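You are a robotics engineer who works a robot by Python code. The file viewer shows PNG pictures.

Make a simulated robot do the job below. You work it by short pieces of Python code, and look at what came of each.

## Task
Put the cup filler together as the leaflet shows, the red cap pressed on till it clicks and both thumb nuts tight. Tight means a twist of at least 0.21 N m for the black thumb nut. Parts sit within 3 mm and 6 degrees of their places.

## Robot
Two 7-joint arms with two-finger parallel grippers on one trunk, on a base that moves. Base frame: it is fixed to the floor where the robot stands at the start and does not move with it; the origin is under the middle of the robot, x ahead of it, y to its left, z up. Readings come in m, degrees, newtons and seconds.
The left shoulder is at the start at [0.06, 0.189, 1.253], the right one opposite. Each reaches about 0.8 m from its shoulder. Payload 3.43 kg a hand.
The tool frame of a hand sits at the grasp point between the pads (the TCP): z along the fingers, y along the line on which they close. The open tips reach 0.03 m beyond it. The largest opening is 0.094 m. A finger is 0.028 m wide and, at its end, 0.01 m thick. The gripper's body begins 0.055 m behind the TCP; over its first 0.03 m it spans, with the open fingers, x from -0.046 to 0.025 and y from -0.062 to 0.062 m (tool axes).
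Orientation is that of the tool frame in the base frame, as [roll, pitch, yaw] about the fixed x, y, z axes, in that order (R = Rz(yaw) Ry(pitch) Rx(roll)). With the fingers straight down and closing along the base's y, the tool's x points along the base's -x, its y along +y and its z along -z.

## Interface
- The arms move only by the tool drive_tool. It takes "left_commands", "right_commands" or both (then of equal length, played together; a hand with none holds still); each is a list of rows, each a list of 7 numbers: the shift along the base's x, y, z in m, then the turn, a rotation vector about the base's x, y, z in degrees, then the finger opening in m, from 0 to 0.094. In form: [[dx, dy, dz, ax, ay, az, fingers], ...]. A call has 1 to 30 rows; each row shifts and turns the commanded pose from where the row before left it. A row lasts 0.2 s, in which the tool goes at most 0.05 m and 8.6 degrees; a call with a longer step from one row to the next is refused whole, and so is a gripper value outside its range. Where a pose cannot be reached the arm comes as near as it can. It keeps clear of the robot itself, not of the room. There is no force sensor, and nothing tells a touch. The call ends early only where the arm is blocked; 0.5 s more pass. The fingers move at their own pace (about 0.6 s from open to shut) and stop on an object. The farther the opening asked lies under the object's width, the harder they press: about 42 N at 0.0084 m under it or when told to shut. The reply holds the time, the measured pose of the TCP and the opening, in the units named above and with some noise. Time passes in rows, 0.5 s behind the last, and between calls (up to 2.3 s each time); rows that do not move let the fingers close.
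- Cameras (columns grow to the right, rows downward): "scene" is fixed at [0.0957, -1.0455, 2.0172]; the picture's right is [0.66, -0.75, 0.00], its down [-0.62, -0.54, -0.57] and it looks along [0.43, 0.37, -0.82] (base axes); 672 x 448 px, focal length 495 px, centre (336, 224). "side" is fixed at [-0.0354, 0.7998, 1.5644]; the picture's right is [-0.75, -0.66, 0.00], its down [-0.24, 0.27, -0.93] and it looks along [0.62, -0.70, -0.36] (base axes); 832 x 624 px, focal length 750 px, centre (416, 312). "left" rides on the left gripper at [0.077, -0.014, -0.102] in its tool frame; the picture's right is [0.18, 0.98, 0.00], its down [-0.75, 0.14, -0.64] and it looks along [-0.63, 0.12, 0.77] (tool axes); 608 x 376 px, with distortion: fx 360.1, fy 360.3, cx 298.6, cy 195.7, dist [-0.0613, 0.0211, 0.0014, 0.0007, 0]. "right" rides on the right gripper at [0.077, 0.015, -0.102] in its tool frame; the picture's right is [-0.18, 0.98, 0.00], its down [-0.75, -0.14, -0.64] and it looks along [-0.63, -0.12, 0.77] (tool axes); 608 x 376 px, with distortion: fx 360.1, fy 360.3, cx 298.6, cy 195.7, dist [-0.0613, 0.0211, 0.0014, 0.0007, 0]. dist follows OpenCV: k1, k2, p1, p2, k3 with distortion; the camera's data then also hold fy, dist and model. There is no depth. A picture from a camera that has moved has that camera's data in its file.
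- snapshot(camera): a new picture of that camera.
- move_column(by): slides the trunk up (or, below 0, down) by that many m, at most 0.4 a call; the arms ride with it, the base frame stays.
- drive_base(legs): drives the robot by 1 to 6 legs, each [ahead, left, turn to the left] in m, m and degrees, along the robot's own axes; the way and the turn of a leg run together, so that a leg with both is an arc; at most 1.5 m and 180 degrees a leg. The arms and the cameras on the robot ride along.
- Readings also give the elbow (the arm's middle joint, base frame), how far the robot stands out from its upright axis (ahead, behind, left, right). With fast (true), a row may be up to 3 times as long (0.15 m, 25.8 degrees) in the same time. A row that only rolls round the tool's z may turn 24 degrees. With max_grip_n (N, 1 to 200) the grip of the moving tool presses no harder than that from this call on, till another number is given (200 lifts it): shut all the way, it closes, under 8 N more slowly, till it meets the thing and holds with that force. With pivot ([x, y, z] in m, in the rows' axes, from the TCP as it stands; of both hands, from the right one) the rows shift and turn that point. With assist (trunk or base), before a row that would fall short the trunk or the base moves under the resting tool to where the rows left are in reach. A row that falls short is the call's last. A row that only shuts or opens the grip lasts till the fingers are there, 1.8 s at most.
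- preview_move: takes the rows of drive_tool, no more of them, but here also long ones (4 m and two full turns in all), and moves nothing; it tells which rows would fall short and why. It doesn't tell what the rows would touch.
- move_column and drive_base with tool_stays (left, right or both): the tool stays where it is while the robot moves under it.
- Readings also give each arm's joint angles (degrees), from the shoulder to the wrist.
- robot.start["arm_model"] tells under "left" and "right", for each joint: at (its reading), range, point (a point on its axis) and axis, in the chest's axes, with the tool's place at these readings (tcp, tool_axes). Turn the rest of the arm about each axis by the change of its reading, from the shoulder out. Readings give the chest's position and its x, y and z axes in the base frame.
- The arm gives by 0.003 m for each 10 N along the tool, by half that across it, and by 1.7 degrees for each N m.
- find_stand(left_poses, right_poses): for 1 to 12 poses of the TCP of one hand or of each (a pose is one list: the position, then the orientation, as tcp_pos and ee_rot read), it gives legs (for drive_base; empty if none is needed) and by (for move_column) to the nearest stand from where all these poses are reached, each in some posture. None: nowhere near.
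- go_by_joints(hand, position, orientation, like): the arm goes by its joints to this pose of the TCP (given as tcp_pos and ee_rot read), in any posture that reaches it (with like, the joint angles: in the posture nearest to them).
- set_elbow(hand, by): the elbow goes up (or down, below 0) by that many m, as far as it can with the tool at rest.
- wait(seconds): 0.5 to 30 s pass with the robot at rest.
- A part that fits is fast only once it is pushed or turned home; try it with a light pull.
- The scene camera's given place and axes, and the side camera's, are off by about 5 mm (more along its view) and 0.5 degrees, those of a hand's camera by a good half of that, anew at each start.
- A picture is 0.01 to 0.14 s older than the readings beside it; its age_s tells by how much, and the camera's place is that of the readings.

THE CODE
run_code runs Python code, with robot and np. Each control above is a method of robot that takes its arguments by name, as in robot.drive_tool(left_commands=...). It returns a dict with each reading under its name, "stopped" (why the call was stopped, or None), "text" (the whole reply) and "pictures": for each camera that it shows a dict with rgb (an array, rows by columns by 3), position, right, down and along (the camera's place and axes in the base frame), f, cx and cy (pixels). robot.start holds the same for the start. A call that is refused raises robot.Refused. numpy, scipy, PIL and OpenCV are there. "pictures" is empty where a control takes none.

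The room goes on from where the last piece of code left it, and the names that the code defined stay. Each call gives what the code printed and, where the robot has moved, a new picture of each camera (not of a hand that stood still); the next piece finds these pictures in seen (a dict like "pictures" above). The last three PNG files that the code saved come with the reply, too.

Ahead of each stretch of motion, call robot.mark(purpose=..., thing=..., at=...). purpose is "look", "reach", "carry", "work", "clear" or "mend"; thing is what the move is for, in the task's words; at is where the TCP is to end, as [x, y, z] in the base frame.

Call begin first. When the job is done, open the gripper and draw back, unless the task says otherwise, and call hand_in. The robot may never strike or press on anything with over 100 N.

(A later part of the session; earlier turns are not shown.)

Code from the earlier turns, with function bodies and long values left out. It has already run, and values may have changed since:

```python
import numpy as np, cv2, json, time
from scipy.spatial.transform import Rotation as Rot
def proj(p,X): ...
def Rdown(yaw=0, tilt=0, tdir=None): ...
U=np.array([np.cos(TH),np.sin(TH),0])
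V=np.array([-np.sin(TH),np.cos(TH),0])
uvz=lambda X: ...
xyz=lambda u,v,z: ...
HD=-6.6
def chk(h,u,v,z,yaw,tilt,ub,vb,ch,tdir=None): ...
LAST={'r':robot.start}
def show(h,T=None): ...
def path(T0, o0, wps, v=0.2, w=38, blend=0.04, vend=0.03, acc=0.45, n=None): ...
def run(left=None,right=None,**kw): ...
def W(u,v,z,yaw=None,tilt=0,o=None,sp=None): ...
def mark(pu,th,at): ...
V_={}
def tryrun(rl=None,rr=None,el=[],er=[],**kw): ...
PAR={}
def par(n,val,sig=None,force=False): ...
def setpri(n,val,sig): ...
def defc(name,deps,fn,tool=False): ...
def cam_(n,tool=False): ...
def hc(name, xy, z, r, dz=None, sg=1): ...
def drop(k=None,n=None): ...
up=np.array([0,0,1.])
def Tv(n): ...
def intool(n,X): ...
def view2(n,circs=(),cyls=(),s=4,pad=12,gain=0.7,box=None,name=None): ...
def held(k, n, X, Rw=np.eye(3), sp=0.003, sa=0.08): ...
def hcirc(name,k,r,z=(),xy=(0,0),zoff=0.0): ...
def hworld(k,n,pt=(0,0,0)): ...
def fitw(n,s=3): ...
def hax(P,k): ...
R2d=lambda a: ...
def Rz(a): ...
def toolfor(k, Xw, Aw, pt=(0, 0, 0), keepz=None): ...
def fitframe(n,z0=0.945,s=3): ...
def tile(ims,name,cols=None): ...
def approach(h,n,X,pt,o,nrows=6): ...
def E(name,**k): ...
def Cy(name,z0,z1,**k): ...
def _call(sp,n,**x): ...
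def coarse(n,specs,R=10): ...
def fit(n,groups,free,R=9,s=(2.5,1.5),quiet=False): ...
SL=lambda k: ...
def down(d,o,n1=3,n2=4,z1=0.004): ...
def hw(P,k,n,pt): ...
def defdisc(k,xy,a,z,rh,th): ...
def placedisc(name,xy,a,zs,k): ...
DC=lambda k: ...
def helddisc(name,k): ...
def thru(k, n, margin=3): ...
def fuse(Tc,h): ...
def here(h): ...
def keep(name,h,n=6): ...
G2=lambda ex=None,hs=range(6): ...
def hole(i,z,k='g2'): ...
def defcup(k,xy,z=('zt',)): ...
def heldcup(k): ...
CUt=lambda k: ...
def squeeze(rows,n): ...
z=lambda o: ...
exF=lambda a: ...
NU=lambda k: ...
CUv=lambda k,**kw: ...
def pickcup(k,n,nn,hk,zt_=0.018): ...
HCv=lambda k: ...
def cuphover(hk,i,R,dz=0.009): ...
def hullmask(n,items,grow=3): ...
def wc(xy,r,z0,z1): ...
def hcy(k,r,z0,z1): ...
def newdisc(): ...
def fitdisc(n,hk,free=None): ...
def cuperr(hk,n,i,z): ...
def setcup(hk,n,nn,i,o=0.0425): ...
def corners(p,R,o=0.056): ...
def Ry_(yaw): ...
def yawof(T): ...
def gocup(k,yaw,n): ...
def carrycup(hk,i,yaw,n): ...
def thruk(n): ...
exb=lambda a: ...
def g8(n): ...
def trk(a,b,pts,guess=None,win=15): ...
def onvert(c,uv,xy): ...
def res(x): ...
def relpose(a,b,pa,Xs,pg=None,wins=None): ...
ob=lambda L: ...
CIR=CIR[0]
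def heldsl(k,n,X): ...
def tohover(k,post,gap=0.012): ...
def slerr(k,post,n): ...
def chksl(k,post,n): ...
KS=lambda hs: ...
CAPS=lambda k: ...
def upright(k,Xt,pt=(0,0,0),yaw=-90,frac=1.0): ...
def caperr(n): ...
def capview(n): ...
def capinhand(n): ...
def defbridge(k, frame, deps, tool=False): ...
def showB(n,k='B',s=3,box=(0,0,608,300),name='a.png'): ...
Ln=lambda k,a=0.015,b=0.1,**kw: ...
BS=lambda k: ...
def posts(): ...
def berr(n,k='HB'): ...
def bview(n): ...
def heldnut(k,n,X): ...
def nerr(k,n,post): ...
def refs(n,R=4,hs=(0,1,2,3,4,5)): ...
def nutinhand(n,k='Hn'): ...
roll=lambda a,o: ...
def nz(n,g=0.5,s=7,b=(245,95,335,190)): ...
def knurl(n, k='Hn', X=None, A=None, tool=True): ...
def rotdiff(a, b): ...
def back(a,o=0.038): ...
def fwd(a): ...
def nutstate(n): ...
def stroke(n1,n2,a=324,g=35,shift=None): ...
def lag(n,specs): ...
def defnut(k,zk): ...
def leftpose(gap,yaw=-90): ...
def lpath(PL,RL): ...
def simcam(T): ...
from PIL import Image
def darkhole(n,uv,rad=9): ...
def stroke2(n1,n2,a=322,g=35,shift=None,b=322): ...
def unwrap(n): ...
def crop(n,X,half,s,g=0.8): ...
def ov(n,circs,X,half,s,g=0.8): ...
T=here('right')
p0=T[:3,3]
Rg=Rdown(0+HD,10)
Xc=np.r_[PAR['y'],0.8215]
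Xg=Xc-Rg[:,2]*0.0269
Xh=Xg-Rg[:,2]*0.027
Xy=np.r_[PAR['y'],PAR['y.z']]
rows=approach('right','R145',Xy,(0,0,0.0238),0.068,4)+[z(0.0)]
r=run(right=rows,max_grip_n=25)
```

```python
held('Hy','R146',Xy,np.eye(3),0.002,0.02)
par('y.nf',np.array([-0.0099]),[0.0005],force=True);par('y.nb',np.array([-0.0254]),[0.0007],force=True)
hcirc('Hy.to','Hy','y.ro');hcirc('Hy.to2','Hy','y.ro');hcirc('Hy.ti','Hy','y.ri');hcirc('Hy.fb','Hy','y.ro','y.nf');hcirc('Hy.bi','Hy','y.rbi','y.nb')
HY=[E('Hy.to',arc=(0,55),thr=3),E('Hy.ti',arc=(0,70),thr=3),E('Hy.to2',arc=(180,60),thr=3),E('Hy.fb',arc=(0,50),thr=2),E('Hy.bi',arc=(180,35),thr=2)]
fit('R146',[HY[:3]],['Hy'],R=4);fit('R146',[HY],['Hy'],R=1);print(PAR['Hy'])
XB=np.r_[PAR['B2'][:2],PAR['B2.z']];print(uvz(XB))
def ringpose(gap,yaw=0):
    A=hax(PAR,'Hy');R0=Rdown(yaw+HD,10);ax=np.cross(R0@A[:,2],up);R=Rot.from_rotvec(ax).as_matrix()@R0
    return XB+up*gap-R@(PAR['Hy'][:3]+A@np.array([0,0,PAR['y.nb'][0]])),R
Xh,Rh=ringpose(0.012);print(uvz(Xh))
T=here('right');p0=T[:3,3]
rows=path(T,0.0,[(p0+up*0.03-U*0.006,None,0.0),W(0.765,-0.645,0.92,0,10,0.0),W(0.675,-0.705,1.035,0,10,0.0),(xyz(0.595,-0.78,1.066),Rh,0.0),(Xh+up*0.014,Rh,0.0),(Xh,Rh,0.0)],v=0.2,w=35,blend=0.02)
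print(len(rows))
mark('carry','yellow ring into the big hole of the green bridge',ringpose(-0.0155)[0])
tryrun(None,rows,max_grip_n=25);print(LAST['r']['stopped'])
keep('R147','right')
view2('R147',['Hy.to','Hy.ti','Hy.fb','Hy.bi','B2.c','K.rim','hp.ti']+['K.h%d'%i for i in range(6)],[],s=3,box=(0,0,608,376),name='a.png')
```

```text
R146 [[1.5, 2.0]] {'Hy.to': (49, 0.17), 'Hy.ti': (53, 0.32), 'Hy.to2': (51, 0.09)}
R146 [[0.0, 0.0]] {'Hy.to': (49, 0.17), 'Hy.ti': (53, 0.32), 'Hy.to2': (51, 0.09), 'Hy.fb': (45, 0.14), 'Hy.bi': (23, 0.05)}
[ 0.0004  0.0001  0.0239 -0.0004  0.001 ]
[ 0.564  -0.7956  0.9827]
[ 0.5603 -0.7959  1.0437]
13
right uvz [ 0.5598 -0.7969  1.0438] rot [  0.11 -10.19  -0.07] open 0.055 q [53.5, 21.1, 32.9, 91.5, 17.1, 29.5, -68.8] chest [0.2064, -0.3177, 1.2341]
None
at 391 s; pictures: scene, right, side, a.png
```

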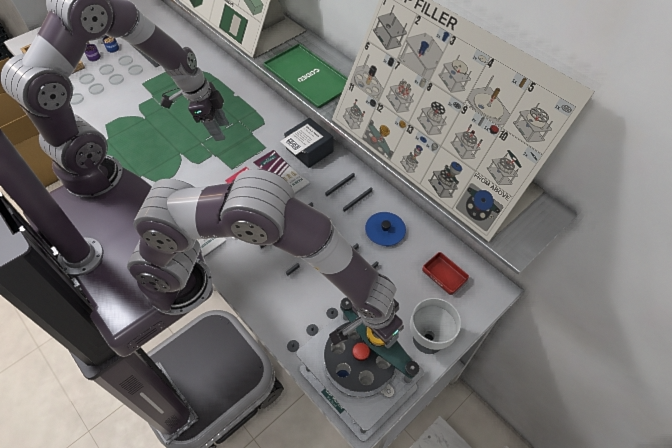

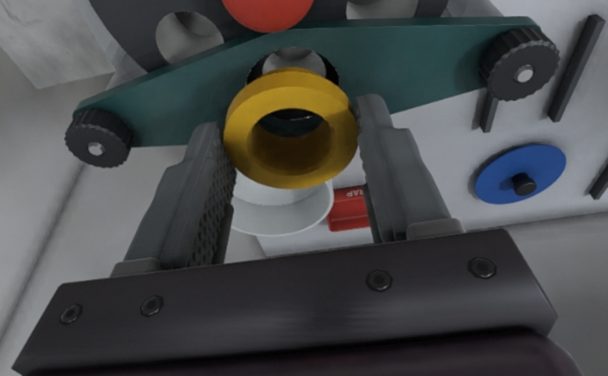

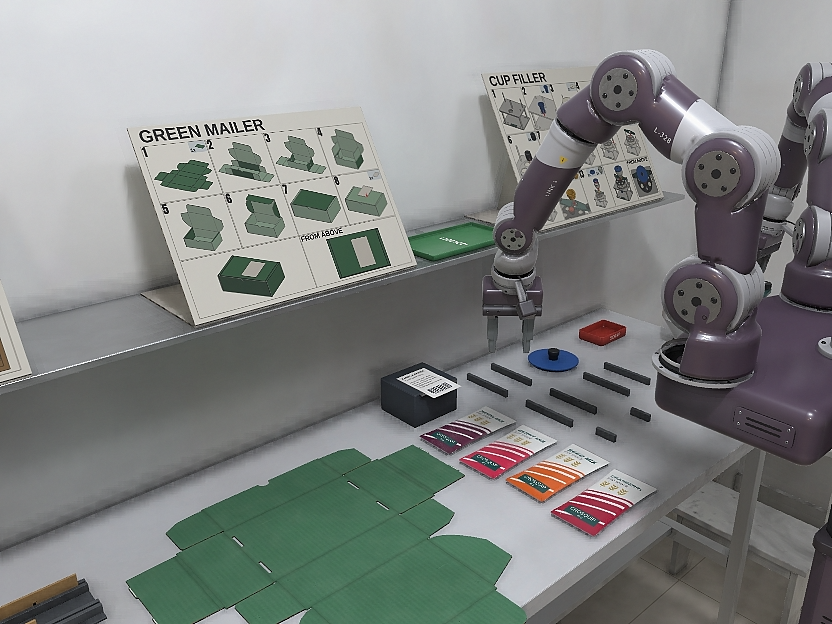

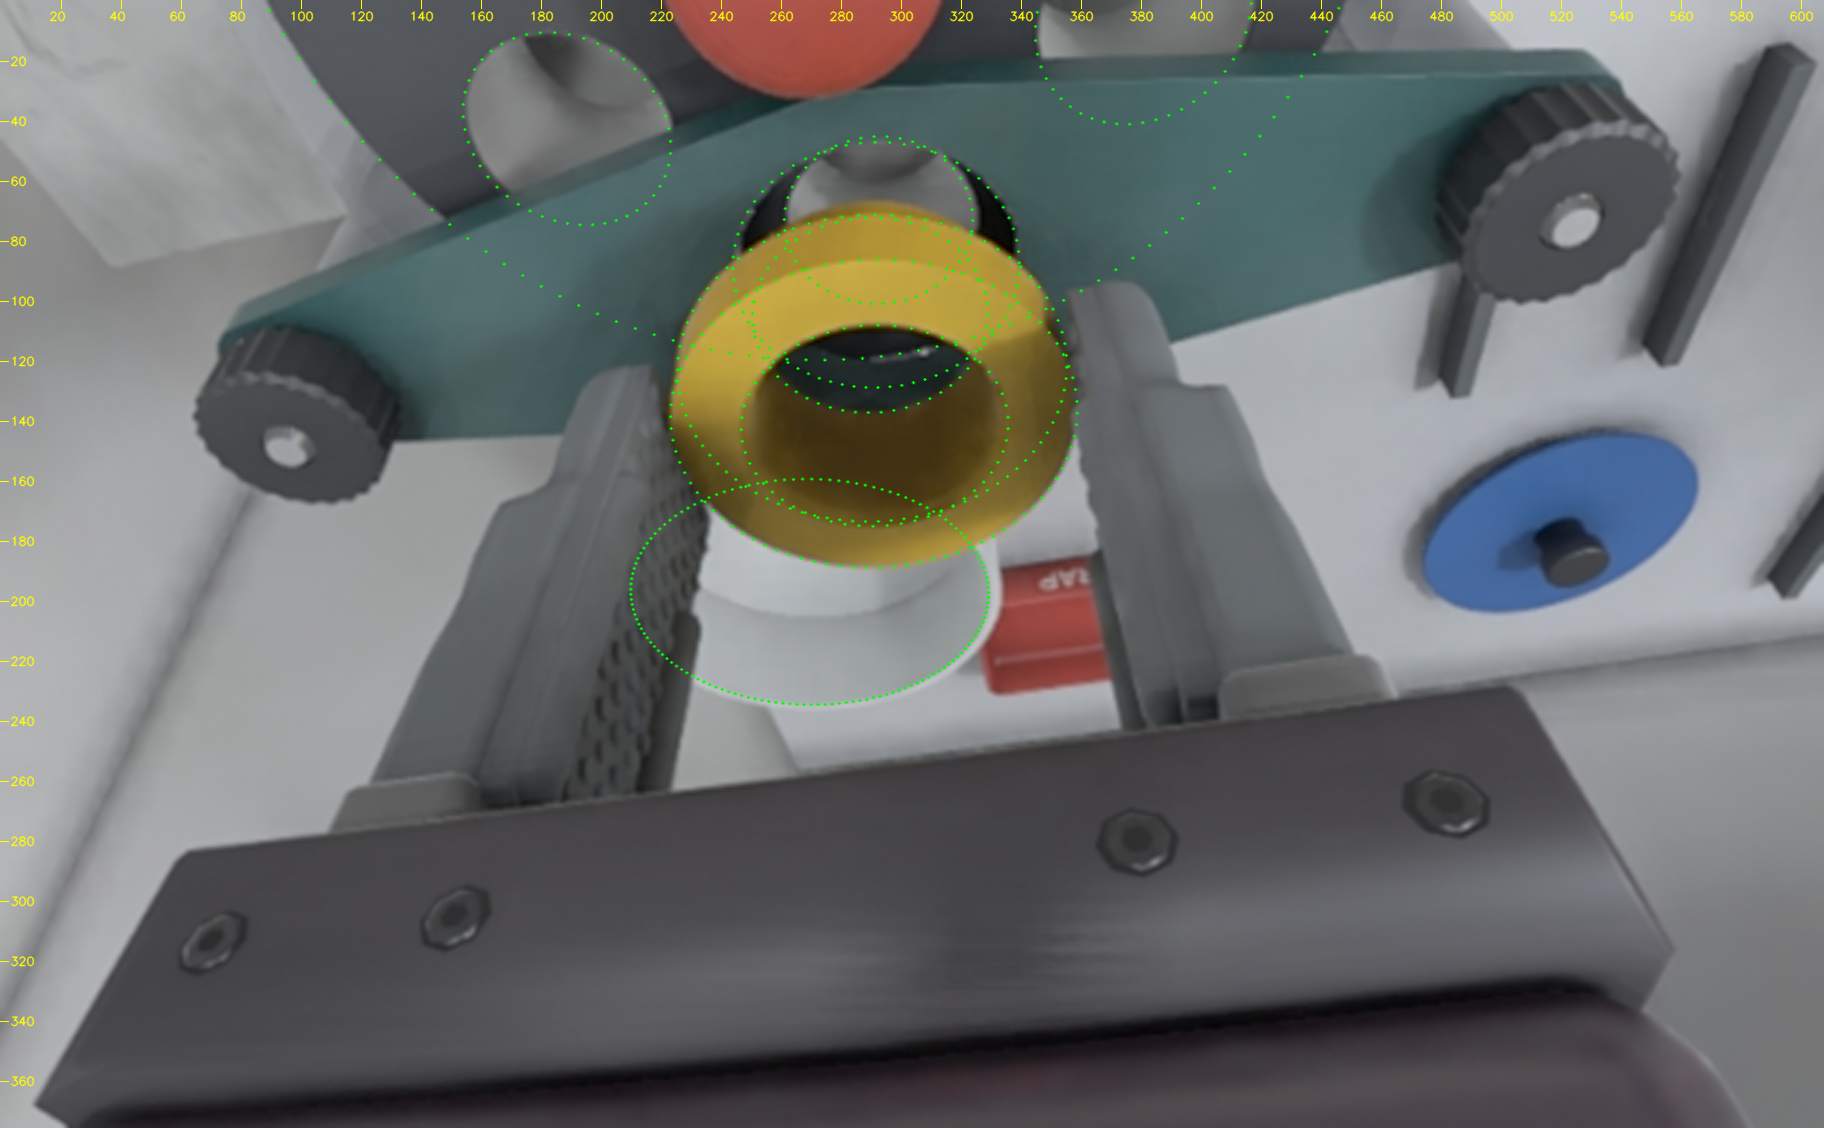

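```python
def yerr(n):
    Xb,A=hworld('Hy',n,(0,0,PAR['y.nb'][0]));e=uvz(Xb)-uvz(np.r_[PAR['B2'][:2],PAR['B2.z']]);t=A[:,2]
    print(n,'ring foot - hole (mm)',np.round(e*1e3,2),'tilt',np.round(np.degrees([t@U,t@V]),2));return e
TIPS=[E('pL.t',arc=(180,80),pol=-1,thr=4),E('pR.t',arc=(180,80),pol=-1,thr=4)]
fit('R147',[TIPS+[E('hp.ti',arc=(180,35),pol=1,thr=2)]],['vd.R147'],R=3)
fit('R147',[HY],['Hy'],R=1);print(PAR['Hy'])
yerr('R147')
print(CIR['B2.c'][0],PAR['B2'],PAR['B.rc'])
view2('R147',['B2.c','B2.cb','K.h0','K.h1','K.h2','K.h3','K.h4','K.h5','K.rim'],[],s=8,box=(220,20,360,145),name='a.png')
view2('R147',['pL.t'],[],s=12,box=(505,55,545,95),name='b.png');view2('R147',['pR.t'],[],s=12,box=(76,130,116,170),name='c.png')
```

```text
R147 [[1.5, -0.5]] {'pL.t': (8, 0.13), 'pR.t': (7, 0.13), 'hp.ti': (31, 0.12)}
R147 [[0.0, 0.0]] {'Hy.to': (48, 0.15), 'Hy.ti': (51, 0.45), 'Hy.to2': (51, 0.11), 'Hy.fb': (45, 0.25), 'Hy.bi': (23, 0.18)}
[0.0005 0.0002 0.0237 0.0006 0.0037]
R147 ring foot - hole (mm) [-0.05 -1.88 11.58] tilt [-0.16  0.16]
['B2', 'B2.a', 'B2.z', 'B.off', 'B.L', 'B.rc'] [ 0.4688 -0.8552] [0.0228]
at 391 s; pictures: a.png, b.png, c.png
```

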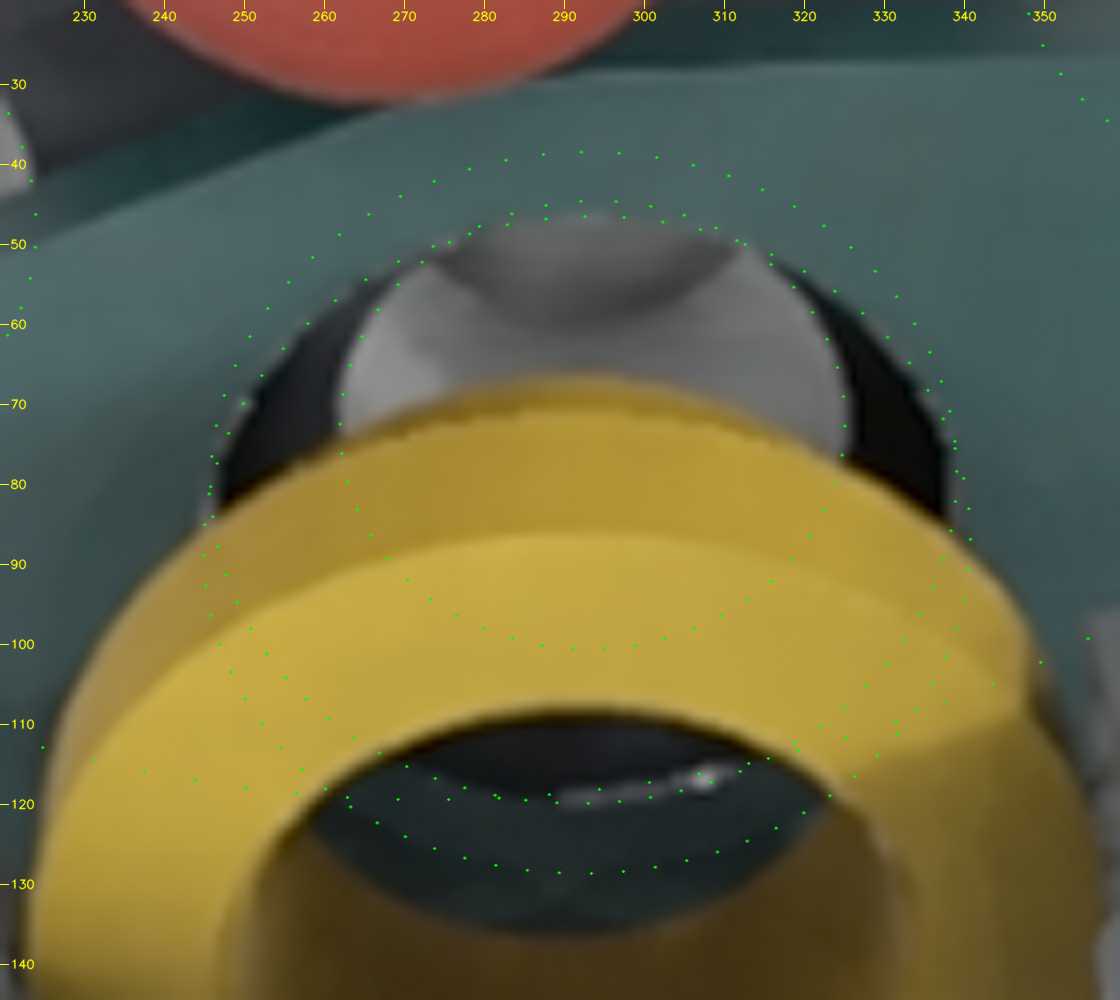

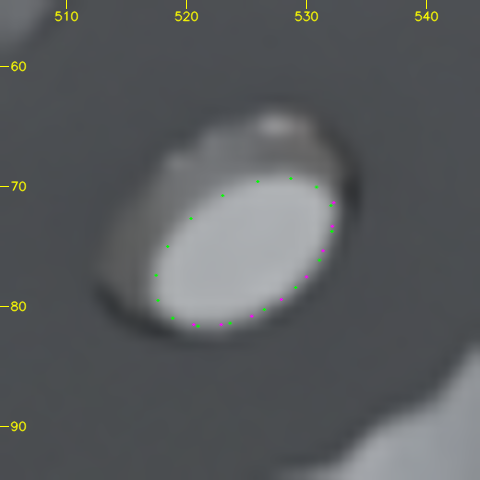

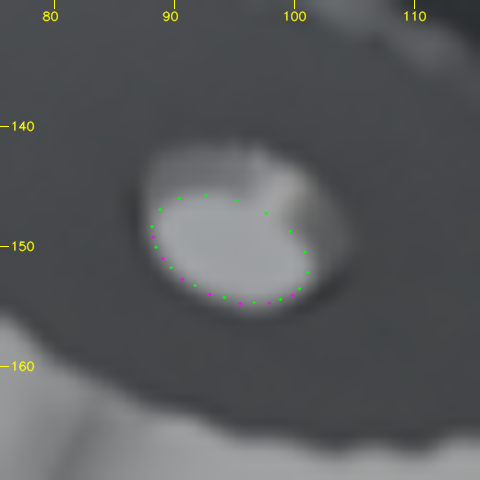

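```python
e=yerr('R147')
d=-U*e[0]*0.8-V*e[1]*0.85-up*(e[2]+0.007)
r=run(right=down(d,0.0,n1=2,n2=4,z1=0.006),max_grip_n=25);show('right');print(r['stopped'])
keep('R148','right')
fit('R148',[TIPS+[E('hp.ti',arc=(180,35),pol=1,thr=2)]],['vd.R148'],R=4)
for s_ in ('to','to2','ti','fb','bi'):
    for n_ in ('R146','R147'): drop('Hy.'+s_,n_)
setpri('Hy',[0.002]*3+[0.03]*2) if False else None
fit('R148',[HY],['Hy'],R=2);print(PAR['Hy'])
yerr('R148')
view2('R148',['Hy.to','Hy.ti','Hy.fb','Hy.bi','B2.c'],[],s=5,box=(190,40,390,210),name='a.png')
```

```text
R147 ring foot - hole (mm) [-0.05 -1.88 11.58] tilt [-0.16  0.16]
right uvz [ 0.5603 -0.7968  1.0258] rot [  0.01 -10.24  -0.13] open 0.055 q [53.4, 22.8, 34.4, 90.9, 18.5, 27.1, -70.4] chest [0.2063, -0.3177, 1.2341]
None
R148 [[-0.5, 0.0]] {'pL.t': (9, 0.1), 'pR.t': (7, 0.11), 'hp.ti': (31, 0.12)}
R148 [[0.0, 0.0]] {'Hy.to': (49, 0.16), 'Hy.ti': (51, 0.47), 'Hy.to2': (51, 0.12), 'Hy.fb': (45, 0.13), 'Hy.bi': (23, 0.07)}
[0.0006 0.0002 0.0236 0.0018 0.0062]
R148 ring foot - hole (mm) [-0.6  -0.63 -5.85] tilt [-0.05  0.19]
at 393 s; pictures: scene, right, side, a.png
```

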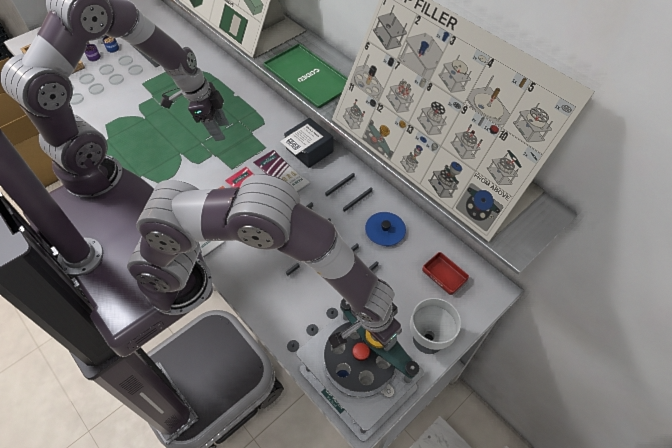

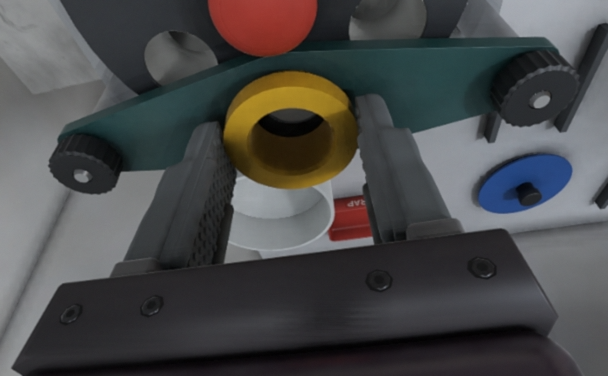

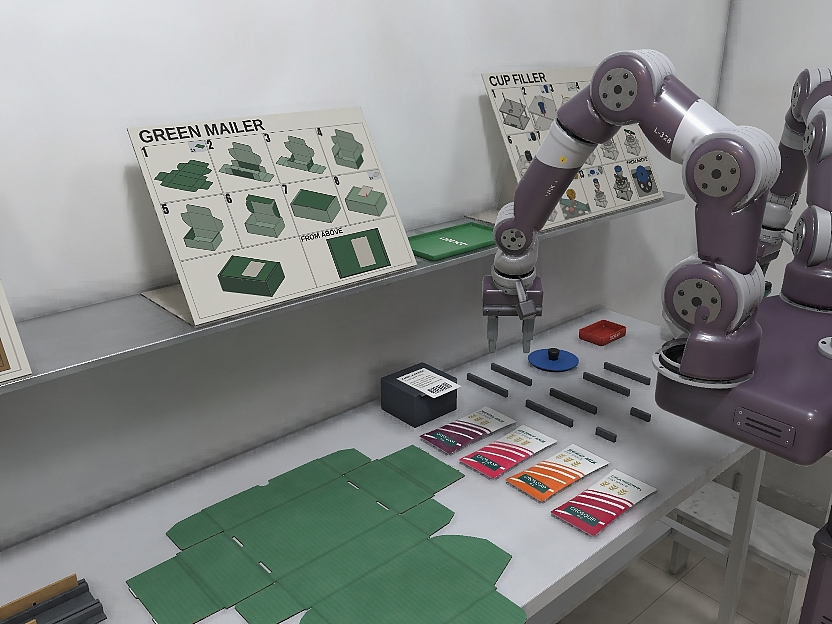

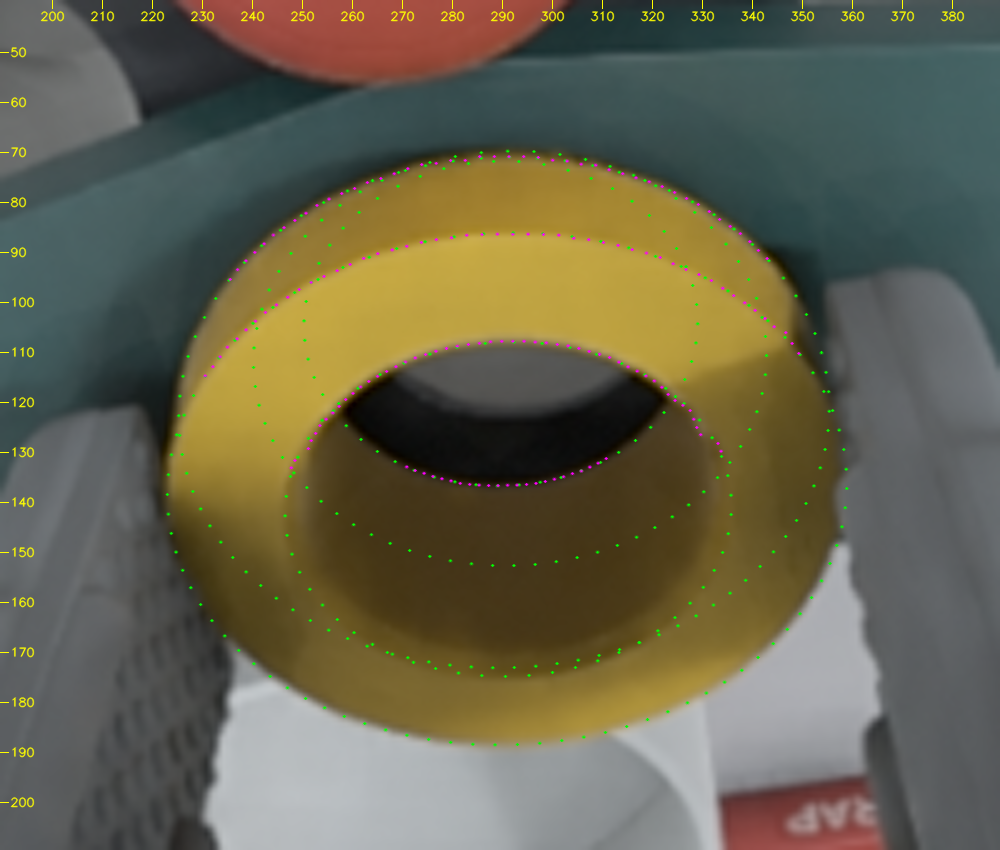

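```python
d=U*0.0004+V*0.0005-up*0.0103
r=run(right=down(d,0.0,n1=1,n2=3,z1=0.002),max_grip_n=25);show('right');print(r['stopped'])
keep('R149','right')
fit('R149',[TIPS+[E('hp.ti',arc=(180,35),pol=1,thr=2)]],['vd.R149'],R=4)
for s_ in ('to','to2','ti','fb','bi'): drop('Hy.'+s_,'R148')
fit('R149',[HY],['Hy'],R=2);print(PAR['Hy'])
yerr('R149');print('flange underside - bridge top',(hworld('Hy','R149',(0,0,PAR['y.nf'][0]))[0][2]-PAR['B2.z'][0])*1e3)
view2('R149',['Hy.to','Hy.ti','Hy.fb','Hy.bi'],[],s=5,box=(190,40,390,210),name='a.png')
```

```text
right uvz [ 0.56   -0.7951  1.0173] rot [  0.14 -10.21  -0.26] open 0.055 q [53.5, 24.0, 35.0, 90.1, 19.3, 26.3, -71.2] chest [0.206, -0.3169, 1.2357]
None
R149 [[1.0, -0.5]] {'pL.t': (9, 0.06), 'pR.t': (8, 0.06), 'hp.ti': (10, 0.1)}
R149 [[0.0, 0.0]] {'Hy.to': (49, 0.15), 'Hy.ti': (51, 0.45), 'Hy.to2': (50, 0.22), 'Hy.fb': (45, 0.12), 'Hy.bi': (23, 0.09)}
[0.0005 0.0002 0.0237 0.0012 0.0098]
R149 ring foot - hole (mm) [ -0.62   0.33 -14.38] tilt [0.19 0.16]
flange underside - bridge top 1.1183530994677282
at 394 s; pictures: scene, right, side, a.png
```

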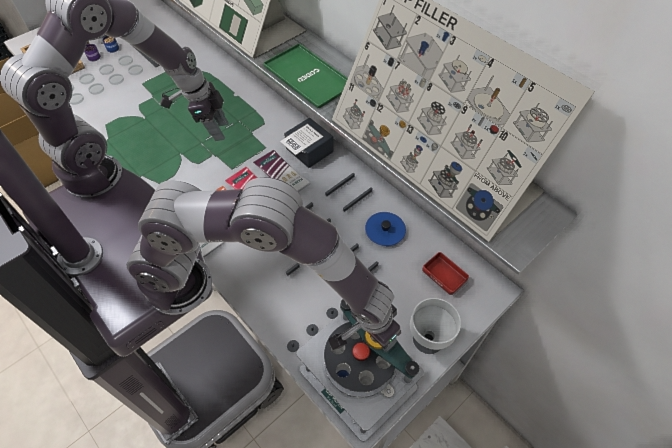

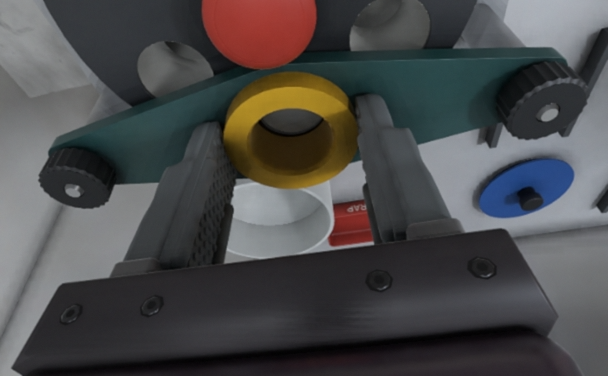

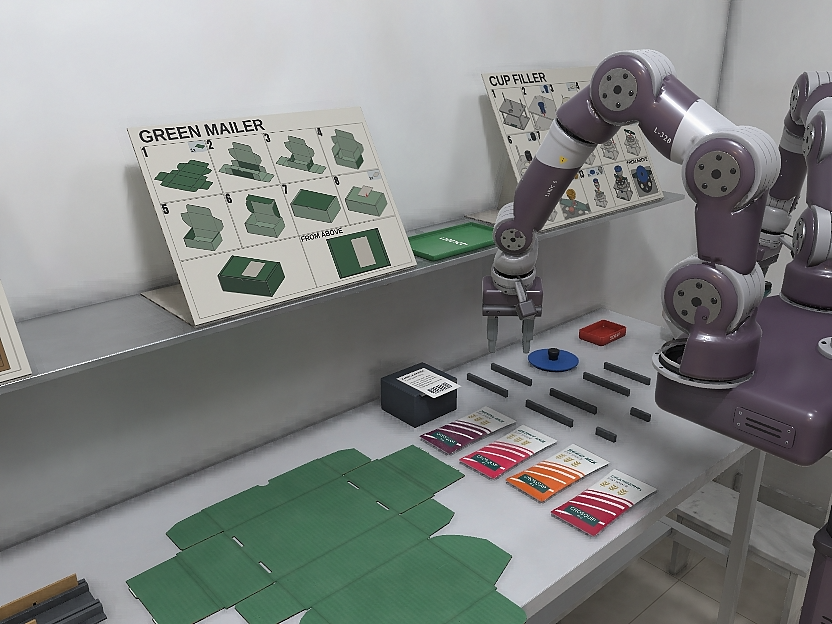

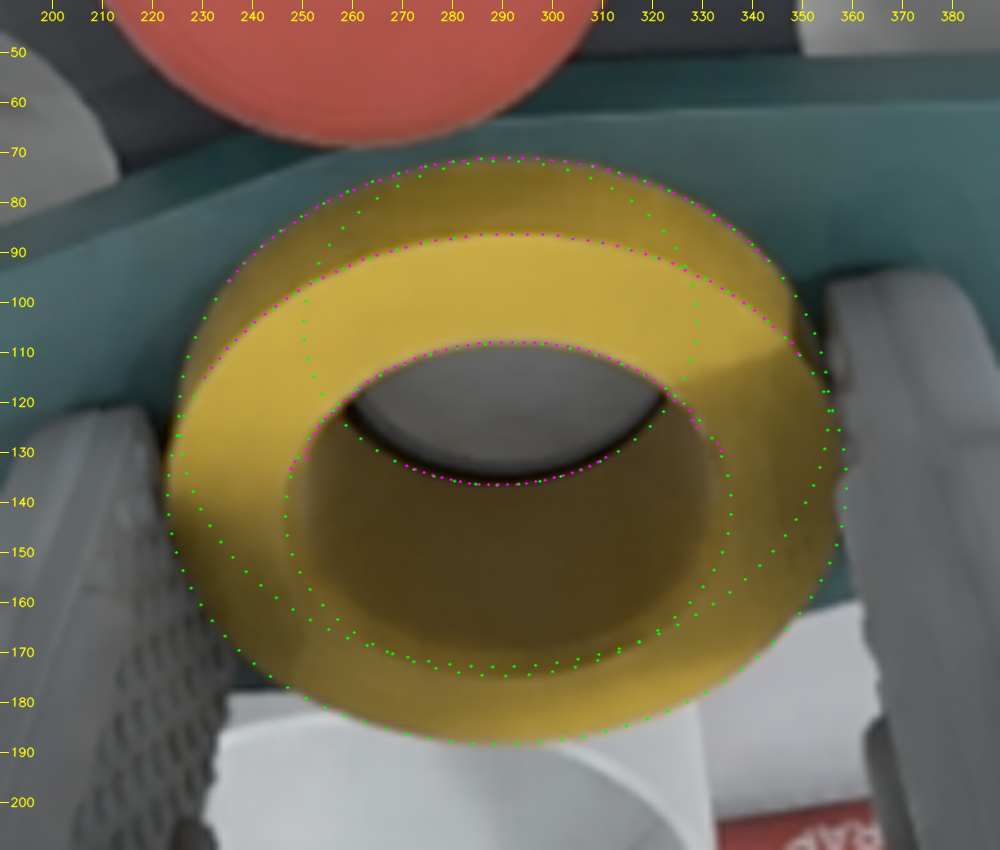

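```python
Xh_=np.r_[PAR['hp'],0.86]
Image.fromarray(np.hstack([crop('L19',Xh_,95,5,0.9),crop('L22',Xh_,95,5,0.9)])).save('a.png')
vis=[]
for n,p in V_.items():
    try:
        c=cam_(n);X=np.r_[PAR['hp'],0.82];q=proj(c,X[None])[0];dv=X-np.array(c['position']);H,Wd=p['rgb'].shape[:2]
        if dv@np.array(c['along'])>0.6*np.linalg.norm(dv) and 25<q[0]<Wd-25 and 15<q[1]<215 and p['h'] in('left','right'):
            vis.append((n,q.round().astype(int).tolist(),round(float(np.linalg.norm(dv)),2),round(np.degrees(np.arcsin(-dv[2]/np.linalg.norm(dv))))))
    except Exception as ex: pass
print(vis)
for ch in (1.235,1.29):
  print('chest',ch)
  for a in [(0.7164,-0.7887,0.97,0,0),(0.7164,-0.7887,0.92,0,0),(0.70,-0.785,1.03,0,0),(0.65,-0.765,1.12,0,0),(0.564,-0.74,1.135,0,0),(0.564,-0.74,1.09,0,0),(0.86,-0.533,0.845,0,30),(0.55,-0.7956,1.15,0,30),(0.55,-0.7956,1.15,-20,30)]:
    print(a,chk('right',*a,0.241,-0.296,ch))
```

```text
[('R7', [196, 193], 0.96, 16), ('R9', [477, 24], 0.48, 34), ('R23', [520, 28], 0.41, 57), ('R24', [527, 37], 0.4, 55), ('R25', [532, 38], 0.4, 55), ('R26', [572, 61], 0.35, 49), ('R27', [572, 62], 0.35, 49), ('R31', [555, 52], 0.36, 52), ('R32', [567, 58], 0.36, 50), ('R38', [547, 44], 0.38, 53), ('R39', [554, 49], 0.37, 52), ('R40', [577, 64], 0.34, 48), ('R41', [577, 64], 0.34, 49), ('L11', [557, 75], 0.4, 31), ('L12', [556, 89], 0.39, 30), ('L13', [556, 92], 0.39, 29), ('R45', [496, 63], 0.34, 56), ('R46', [501, 71], 0.32, 55), ('R46r', [501, 72], 0.32, 55), ('R49', [432, 211], 0.41, 43), ('R57', [232, 205], 0.38, 47), ('R58', [231, 213], 0.37, 46), ('R58r', [231, 212], 0.37, 46), ('R82', [451, 125], 0.44, 54), ('R83', [457, 130], 0.43, 53), ('R84', [484, 171], 0.37, 46), ('R85', [484, 171], 0.37, 46), ('R89', [541, 40], 0.38, 54), ('R90', [548,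 43], 0.38, 53), ('R91', [552, 46], 0.37, 52), ('R92', [558, 48], 0.36, 51), ('R93', [558, 48], 0.36, 51), ('R94', [560, 50], 0.36, 51), ('R95', [561, 49], 0.36, 52), ('R99', [448, 51], 0.36, 62), ('R100', [453, 55], 0.35, 61), ('R101', [460, 60], 0.34, 60), ('R102', [459, 60], 0.34, 60), ('R103', [456, 58], 0.34, 60), ('R104', [458, 59], 0.34, 60), ('R105', [460, 62], 0.33, 60), ('R106', [462, 63], 0.33, 59), ('R107', [465, 65], 0.33, 59), ('R111', [138, 73], 0.4, 59), ('R112', [127, 82], 0.38, 57), ('R113', [125, 87], 0.37, 57), ('R114', [123, 89], 0.37, 56), ('R115', [122, 90], 0.36, 56), ('R116', [414, 141], 0.37, 54), ('R119', [109, 73], 0.36, 57), ('R121', [108, 72], 0.36, 57), ('R123', [110, 73], 0.36, 57), ('R125', [110, 73], 0.36, 57), ('L19', [437, 44], 0.44, 43), ('R129', [291, 171], 0.44, 54), ('L20', [438, 69], 0.42, 39), ('R130', [291, 171], 0.44, 54), ('L21', [439, 74], 0.41, 39), ('R131', [291, 171], 0.44, 54), ('L22', [439, 77], 0.41, 38), ('R142', [450, 172], 0.4, 48), ('R147', [272, 130], 0.41, 50), ('R148', [271, 141], 0.39, 48), ('R149', [270, 147], 0.39, 47)]
chest 1.235
(0.7164, -0.7887, 0.97, 0, 0) ([36, 57, 16, 60, 0, 47, -36], np.float64(0.0), 'elb', array([ 0.54, -0.66,  1.33]), 'wr', array([ 0.72, -0.79,  1.18]))
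(0.7164, -0.7887, 0.92, 0, 0) ([36, 64, 16, 56, 0, 43, -36], np.float64(0.0), 'elb', array([ 0.55, -0.66,  1.3 ]), 'wr', array([ 0.72, -0.79,  1.13]))
(0.7, -0.785, 1.03, 0, 0) ([37, 46, 17, 67, 0, 49, -37], np.float64(0.0), 'elb', array([ 0.52, -0.65,  1.38]), 'wr', array([ 0.7 , -0.78,  1.24]))
(0.65, -0.765, 1.12, 0, 0) ([39, 28, 18, 81, 0, 53, -39], np.float64(0.0), 'elb', array([ 0.47, -0.62,  1.46]), 'wr', array([ 0.65, -0.76,  1.33]))
(0.564, -0.74, 1.135, 0, 0) ([44, 12, 22, 100, 0, 46, -44], np.float64(0.0), 'elb', array([ 0.41, -0.59,  1.5 ]), 'wr', array([ 0.56, -0.74,  1.34]))
(0.564, -0.74, 1.09, 0, 0) ([44, 16, 25, 101, 0, 38, -44], np.float64(0.0), 'elb', array([ 0.42, -0.6 ,  1.49]), 'wr', array([ 0.56, -0.74,  1.3 ]))
(0.86, -0.533, 0.845, 0, 30) ([6, 76, 8, 71, -31, -6, 25], np.float64(0.0), 'elb', array([ 0.61, -0.52,  1.25]), 'wr', array([ 0.76, -0.53,  1.02]))
(0.55, -0.7956, 1.15, 0, 30) ([65, -3, 46, 90, 43, 42, -96], np.float64(0.0), 'elb', array([ 0.35, -0.6 ,  1.49]), 'wr', array([ 0.45, -0.8 ,  1.33]))
(0.55, -0.7956, 1.15, -20, 30) ([61, -11, 52, 94, 42, 29, -75], np.float64(0.0), 'elb', array([ 0.35, -0.57,  1.49]), 'wr', array([ 0.45, -0.76,  1.33]))
chest 1.29
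(0.7164, -0.7887, 0.97, 0, 0) ([36, 65, 16, 56, 0, 43, -36], np.float64(0.0), 'elb', array([ 0.55, -0.66,  1.35]), 'wr', array([ 0.72, -0.79,  1.18]))
(0.7164, -0.7887, 0.92, 0, 0) ([36, 74, 15, 51, 0, 41, -36], np.float64(0.0), 'elb', array([ 0.55, -0.67,  1.31]), 'wr', array([ 0.72, -0.79,  1.13]))
(0.7, -0.785, 1.03, 0, 0) ([37, 53, 19, 65, 0, 44, -37], np.float64(0.0), 'elb', array([ 0.53, -0.66,  1.41]), 'wr', array([ 0.7 , -0.78,  1.24]))
(0.65, -0.765, 1.12, 0, 0) ([39, 32, 22, 81, 0, 45, -39], np.float64(0.0), 'elb', array([ 0.48, -0.63,  1.49]), 'wr', array([ 0.65, -0.76,  1.33]))
(0.564, -0.74, 1.135, 0, 0) ([44, 17, 26, 101, 0, 37, -44], np.float64(0.0), 'elb', array([ 0.43, -0.61,  1.54]), 'wr', array([ 0.56, -0.74,  1.34]))
(0.564, -0.74, 1.09, 0, 0) ([44, 21, 30, 99, 0, 30, -44], np.float64(0.0), 'elb', array([ 0.45, -0.62,  1.51]), 'wr', array([ 0.56, -0.74,  1.3 ]))
(0.86, -0.533, 0.845, 0, 30) ([6, 88, 6, 62, -31, -6, 26], np.float64(0.0), 'elb', array([ 0.61, -0.52,  1.25]), 'wr', array([ 0.76, -0.53,  1.02]))
(0.55, -0.7956, 1.15, 0, 30) ([65, 1, 51, 89, 51, 36, -106], np.float64(0.0), 'elb', array([ 0.36, -0.62,  1.52]), 'wr', array([ 0.45, -0.8 ,  1.33]))
(0.55, -0.7956, 1.15, -20, 30) ([61, 25, 3, 127, -94, -19, 57], np.float64(0.0), 'elb', array([ 0.38, -0.63,  1.56]), 'wr', array([ 0.45, -0.76,  1.33]))
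at 394 s; pictures: a.png
```

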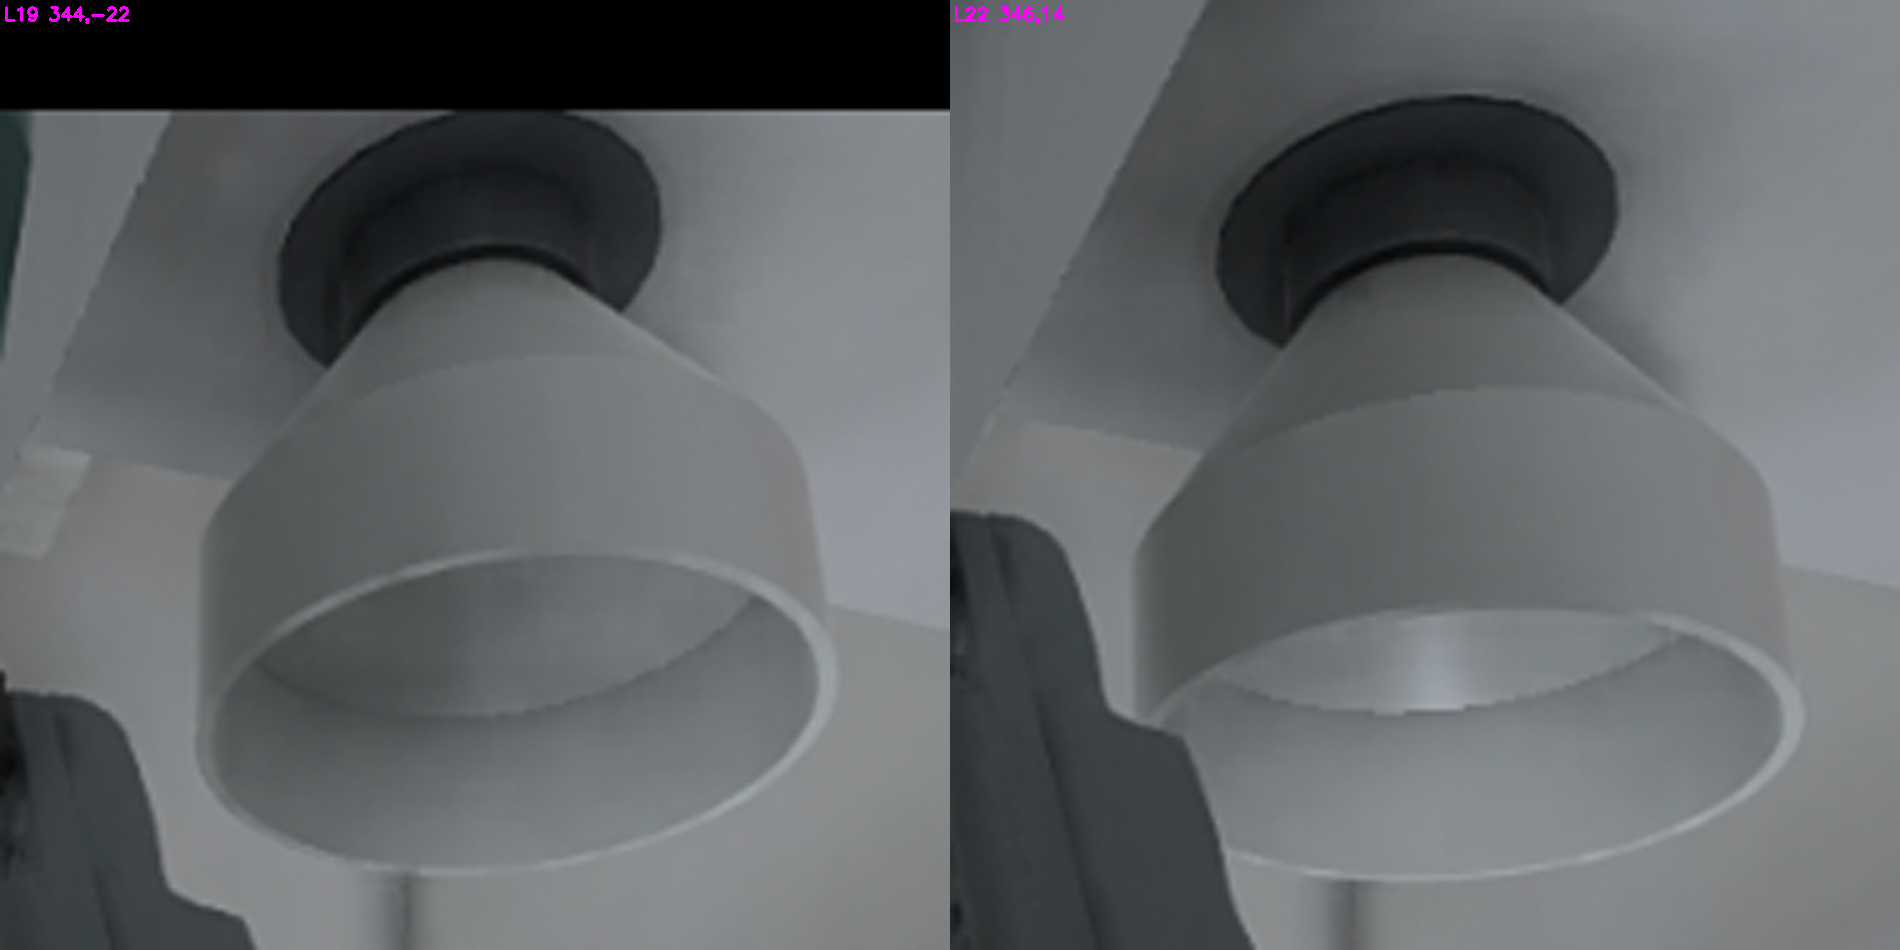

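```python
mark('clear','yellow ring',Tv('R149')[:3,3]+up*0.025)
r=run(right=[z(0.067)],max_grip_n=25);show('right')
keep('R150','right')
fit('R150',[TIPS+[E('hp.ti',arc=(180,35),pol=1,thr=2)]],['vd.R150'],R=4)
Xt,_=hworld('Hy','R149')
par('Y',Xt[:2].copy(),[0.003,0.003],force=True);par('Y.z',np.array([Xt[2]]),[0.003],force=True)
hc('Y.to','Y','Y.z','y.ro');hc('Y.to2','Y','Y.z','y.ro');hc('Y.ti','Y','Y.z','y.ri');hc('Y.fb','Y','Y.z','y.ro','y.nf');hc('Y.bi','Y','Y.z','y.rbi','y.nb')
YS=[E('Y.to',arc=(0,55),thr=3),E('Y.ti',arc=(0,60),thr=3),E('Y.to2',arc=(180,60),thr=3),E('Y.fb',arc=(0,50),thr=2),E('Y.bi',arc=(180,35),thr=2)]
fit('R150',[YS],['Y','Y.z'],R=4)
print(uvz(Xt),uvz(np.r_[PAR['Y'],PAR['Y.z']]),'flange underside - bridge top',(PAR['Y.z']+PAR['y.nf']-PAR['B2.z'])*1e3)
view2('R150',['Y.to','Y.ti','Y.fb','Y.bi'],[],s=5,box=(190,40,390,210),name='a.png')
```

```text
right uvz [ 0.5608 -0.7952  1.0157] rot [  0.19 -10.16  -0.2 ] open 0.067 q [53.4, 24.1, 35.0, 90.1, 19.3, 26.1, -71.1] chest [0.2055, -0.319, 1.2367]
R150 [[2.0, 0.5]] {'pL.t': (9, 0.05), 'pR.t': (8, 0.07), 'hp.ti': (7, 0.08)}
R150 [[0.0, 0.0]] {'Y.to': (49, 0.11), 'Y.ti': (47, 0.45), 'Y.to2': (52, 0.41), 'Y.fb': (45, 0.08), 'Y.bi': (27, 0.61)}
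[ 0.5635 -0.7952  0.9938] [ 0.5633 -0.7953  0.9941] flange underside - bridge top [1.4392]
at 395 s; pictures: scene, right, side, a.png
```

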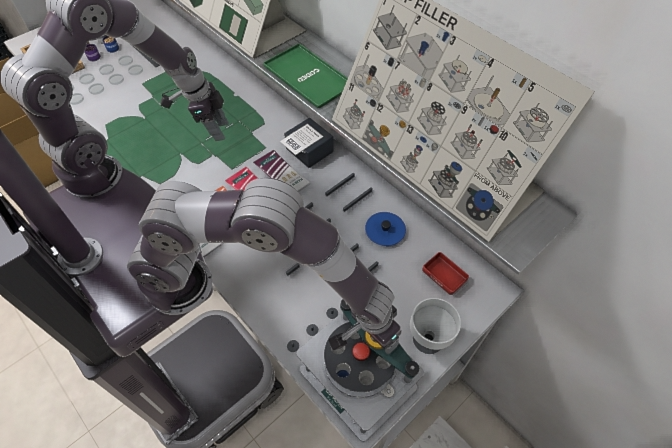

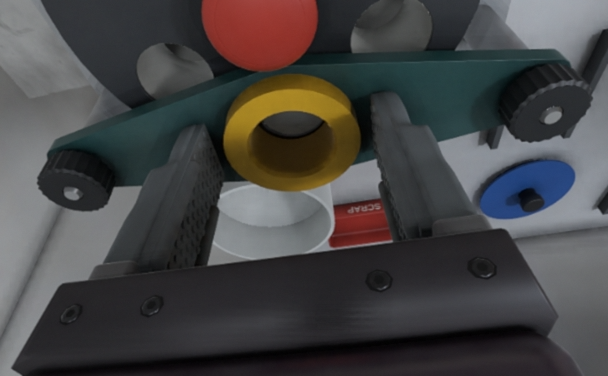

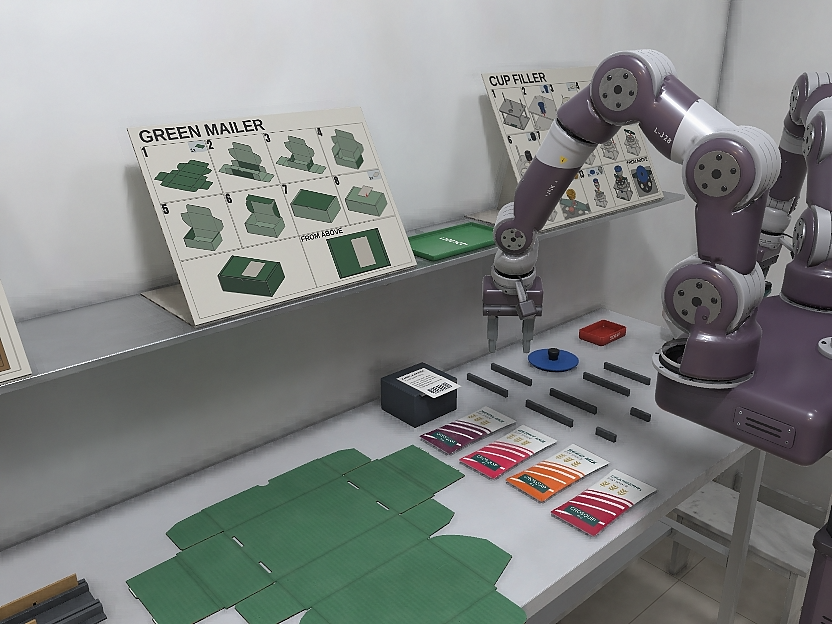

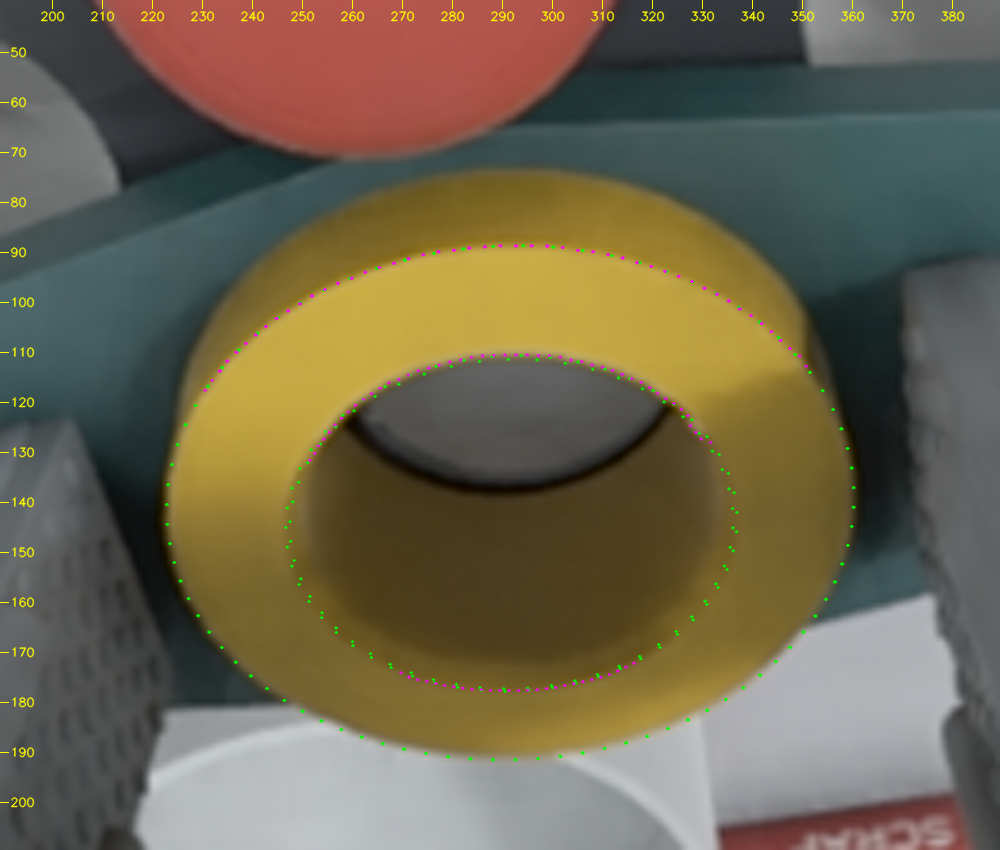

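```python
drop('Y.fb','R150');drop('Y.bi','R150');del CIR['Y.fb'],CIR['Y.bi']
YS=YS[:3];fit('R150',[YS],['Y','Y.z'],R=1);print(uvz(np.r_[PAR['Y'],PAR['Y.z']]))
hu=uvz(np.r_[PAR['hp'],PAR['hp.z']]);print(hu,PAR['hp.ro'],PAR['hp.ri'])
T=here('right');p0=T[:3,3]
Xg=xyz(hu[0],hu[1]+0.0556,hu[2]+0.002)
rows=path(T,0.067,[(p0+up*0.024,None,0.067),W(0.645,-0.79,1.028,0,4,0.045),W(hu[0],hu[1]+0.0556,0.985,0,0,0.028),W(hu[0],hu[1]+0.0556,0.968,0,0,0.028)],v=0.16,w=30,blend=0.018)
print(len(rows))
mark('reach','hopper (by its rim)',Xg)
tryrun(None,rows);print(LAST['r']['stopped'])
keep('R151','right')
view2('R151',['hp.ti','hp.to','hp.cb'],[],s=3,box=(0,0,608,376),name='a.png')
```

```text
R150 [[0.0, 0.0]] {'Y.to': (49, 0.12), 'Y.ti': (46, 0.42), 'Y.to2': (52, 0.2)}
[ 0.5636 -0.7954  0.9936]
[ 0.7174 -0.845   0.9214] [0.0579] [0.0548]
8
right uvz [ 0.717  -0.7891  0.968 ] rot [ 0.06 -0.08  0.07] open 0.0279 q [35.4, 56.9, 18.0, 57.4, 0.2, 47.5, -36.5] chest [0.2064, -0.3188, 1.2366]
None
at 397 s; pictures: scene, right, side, a.png
```

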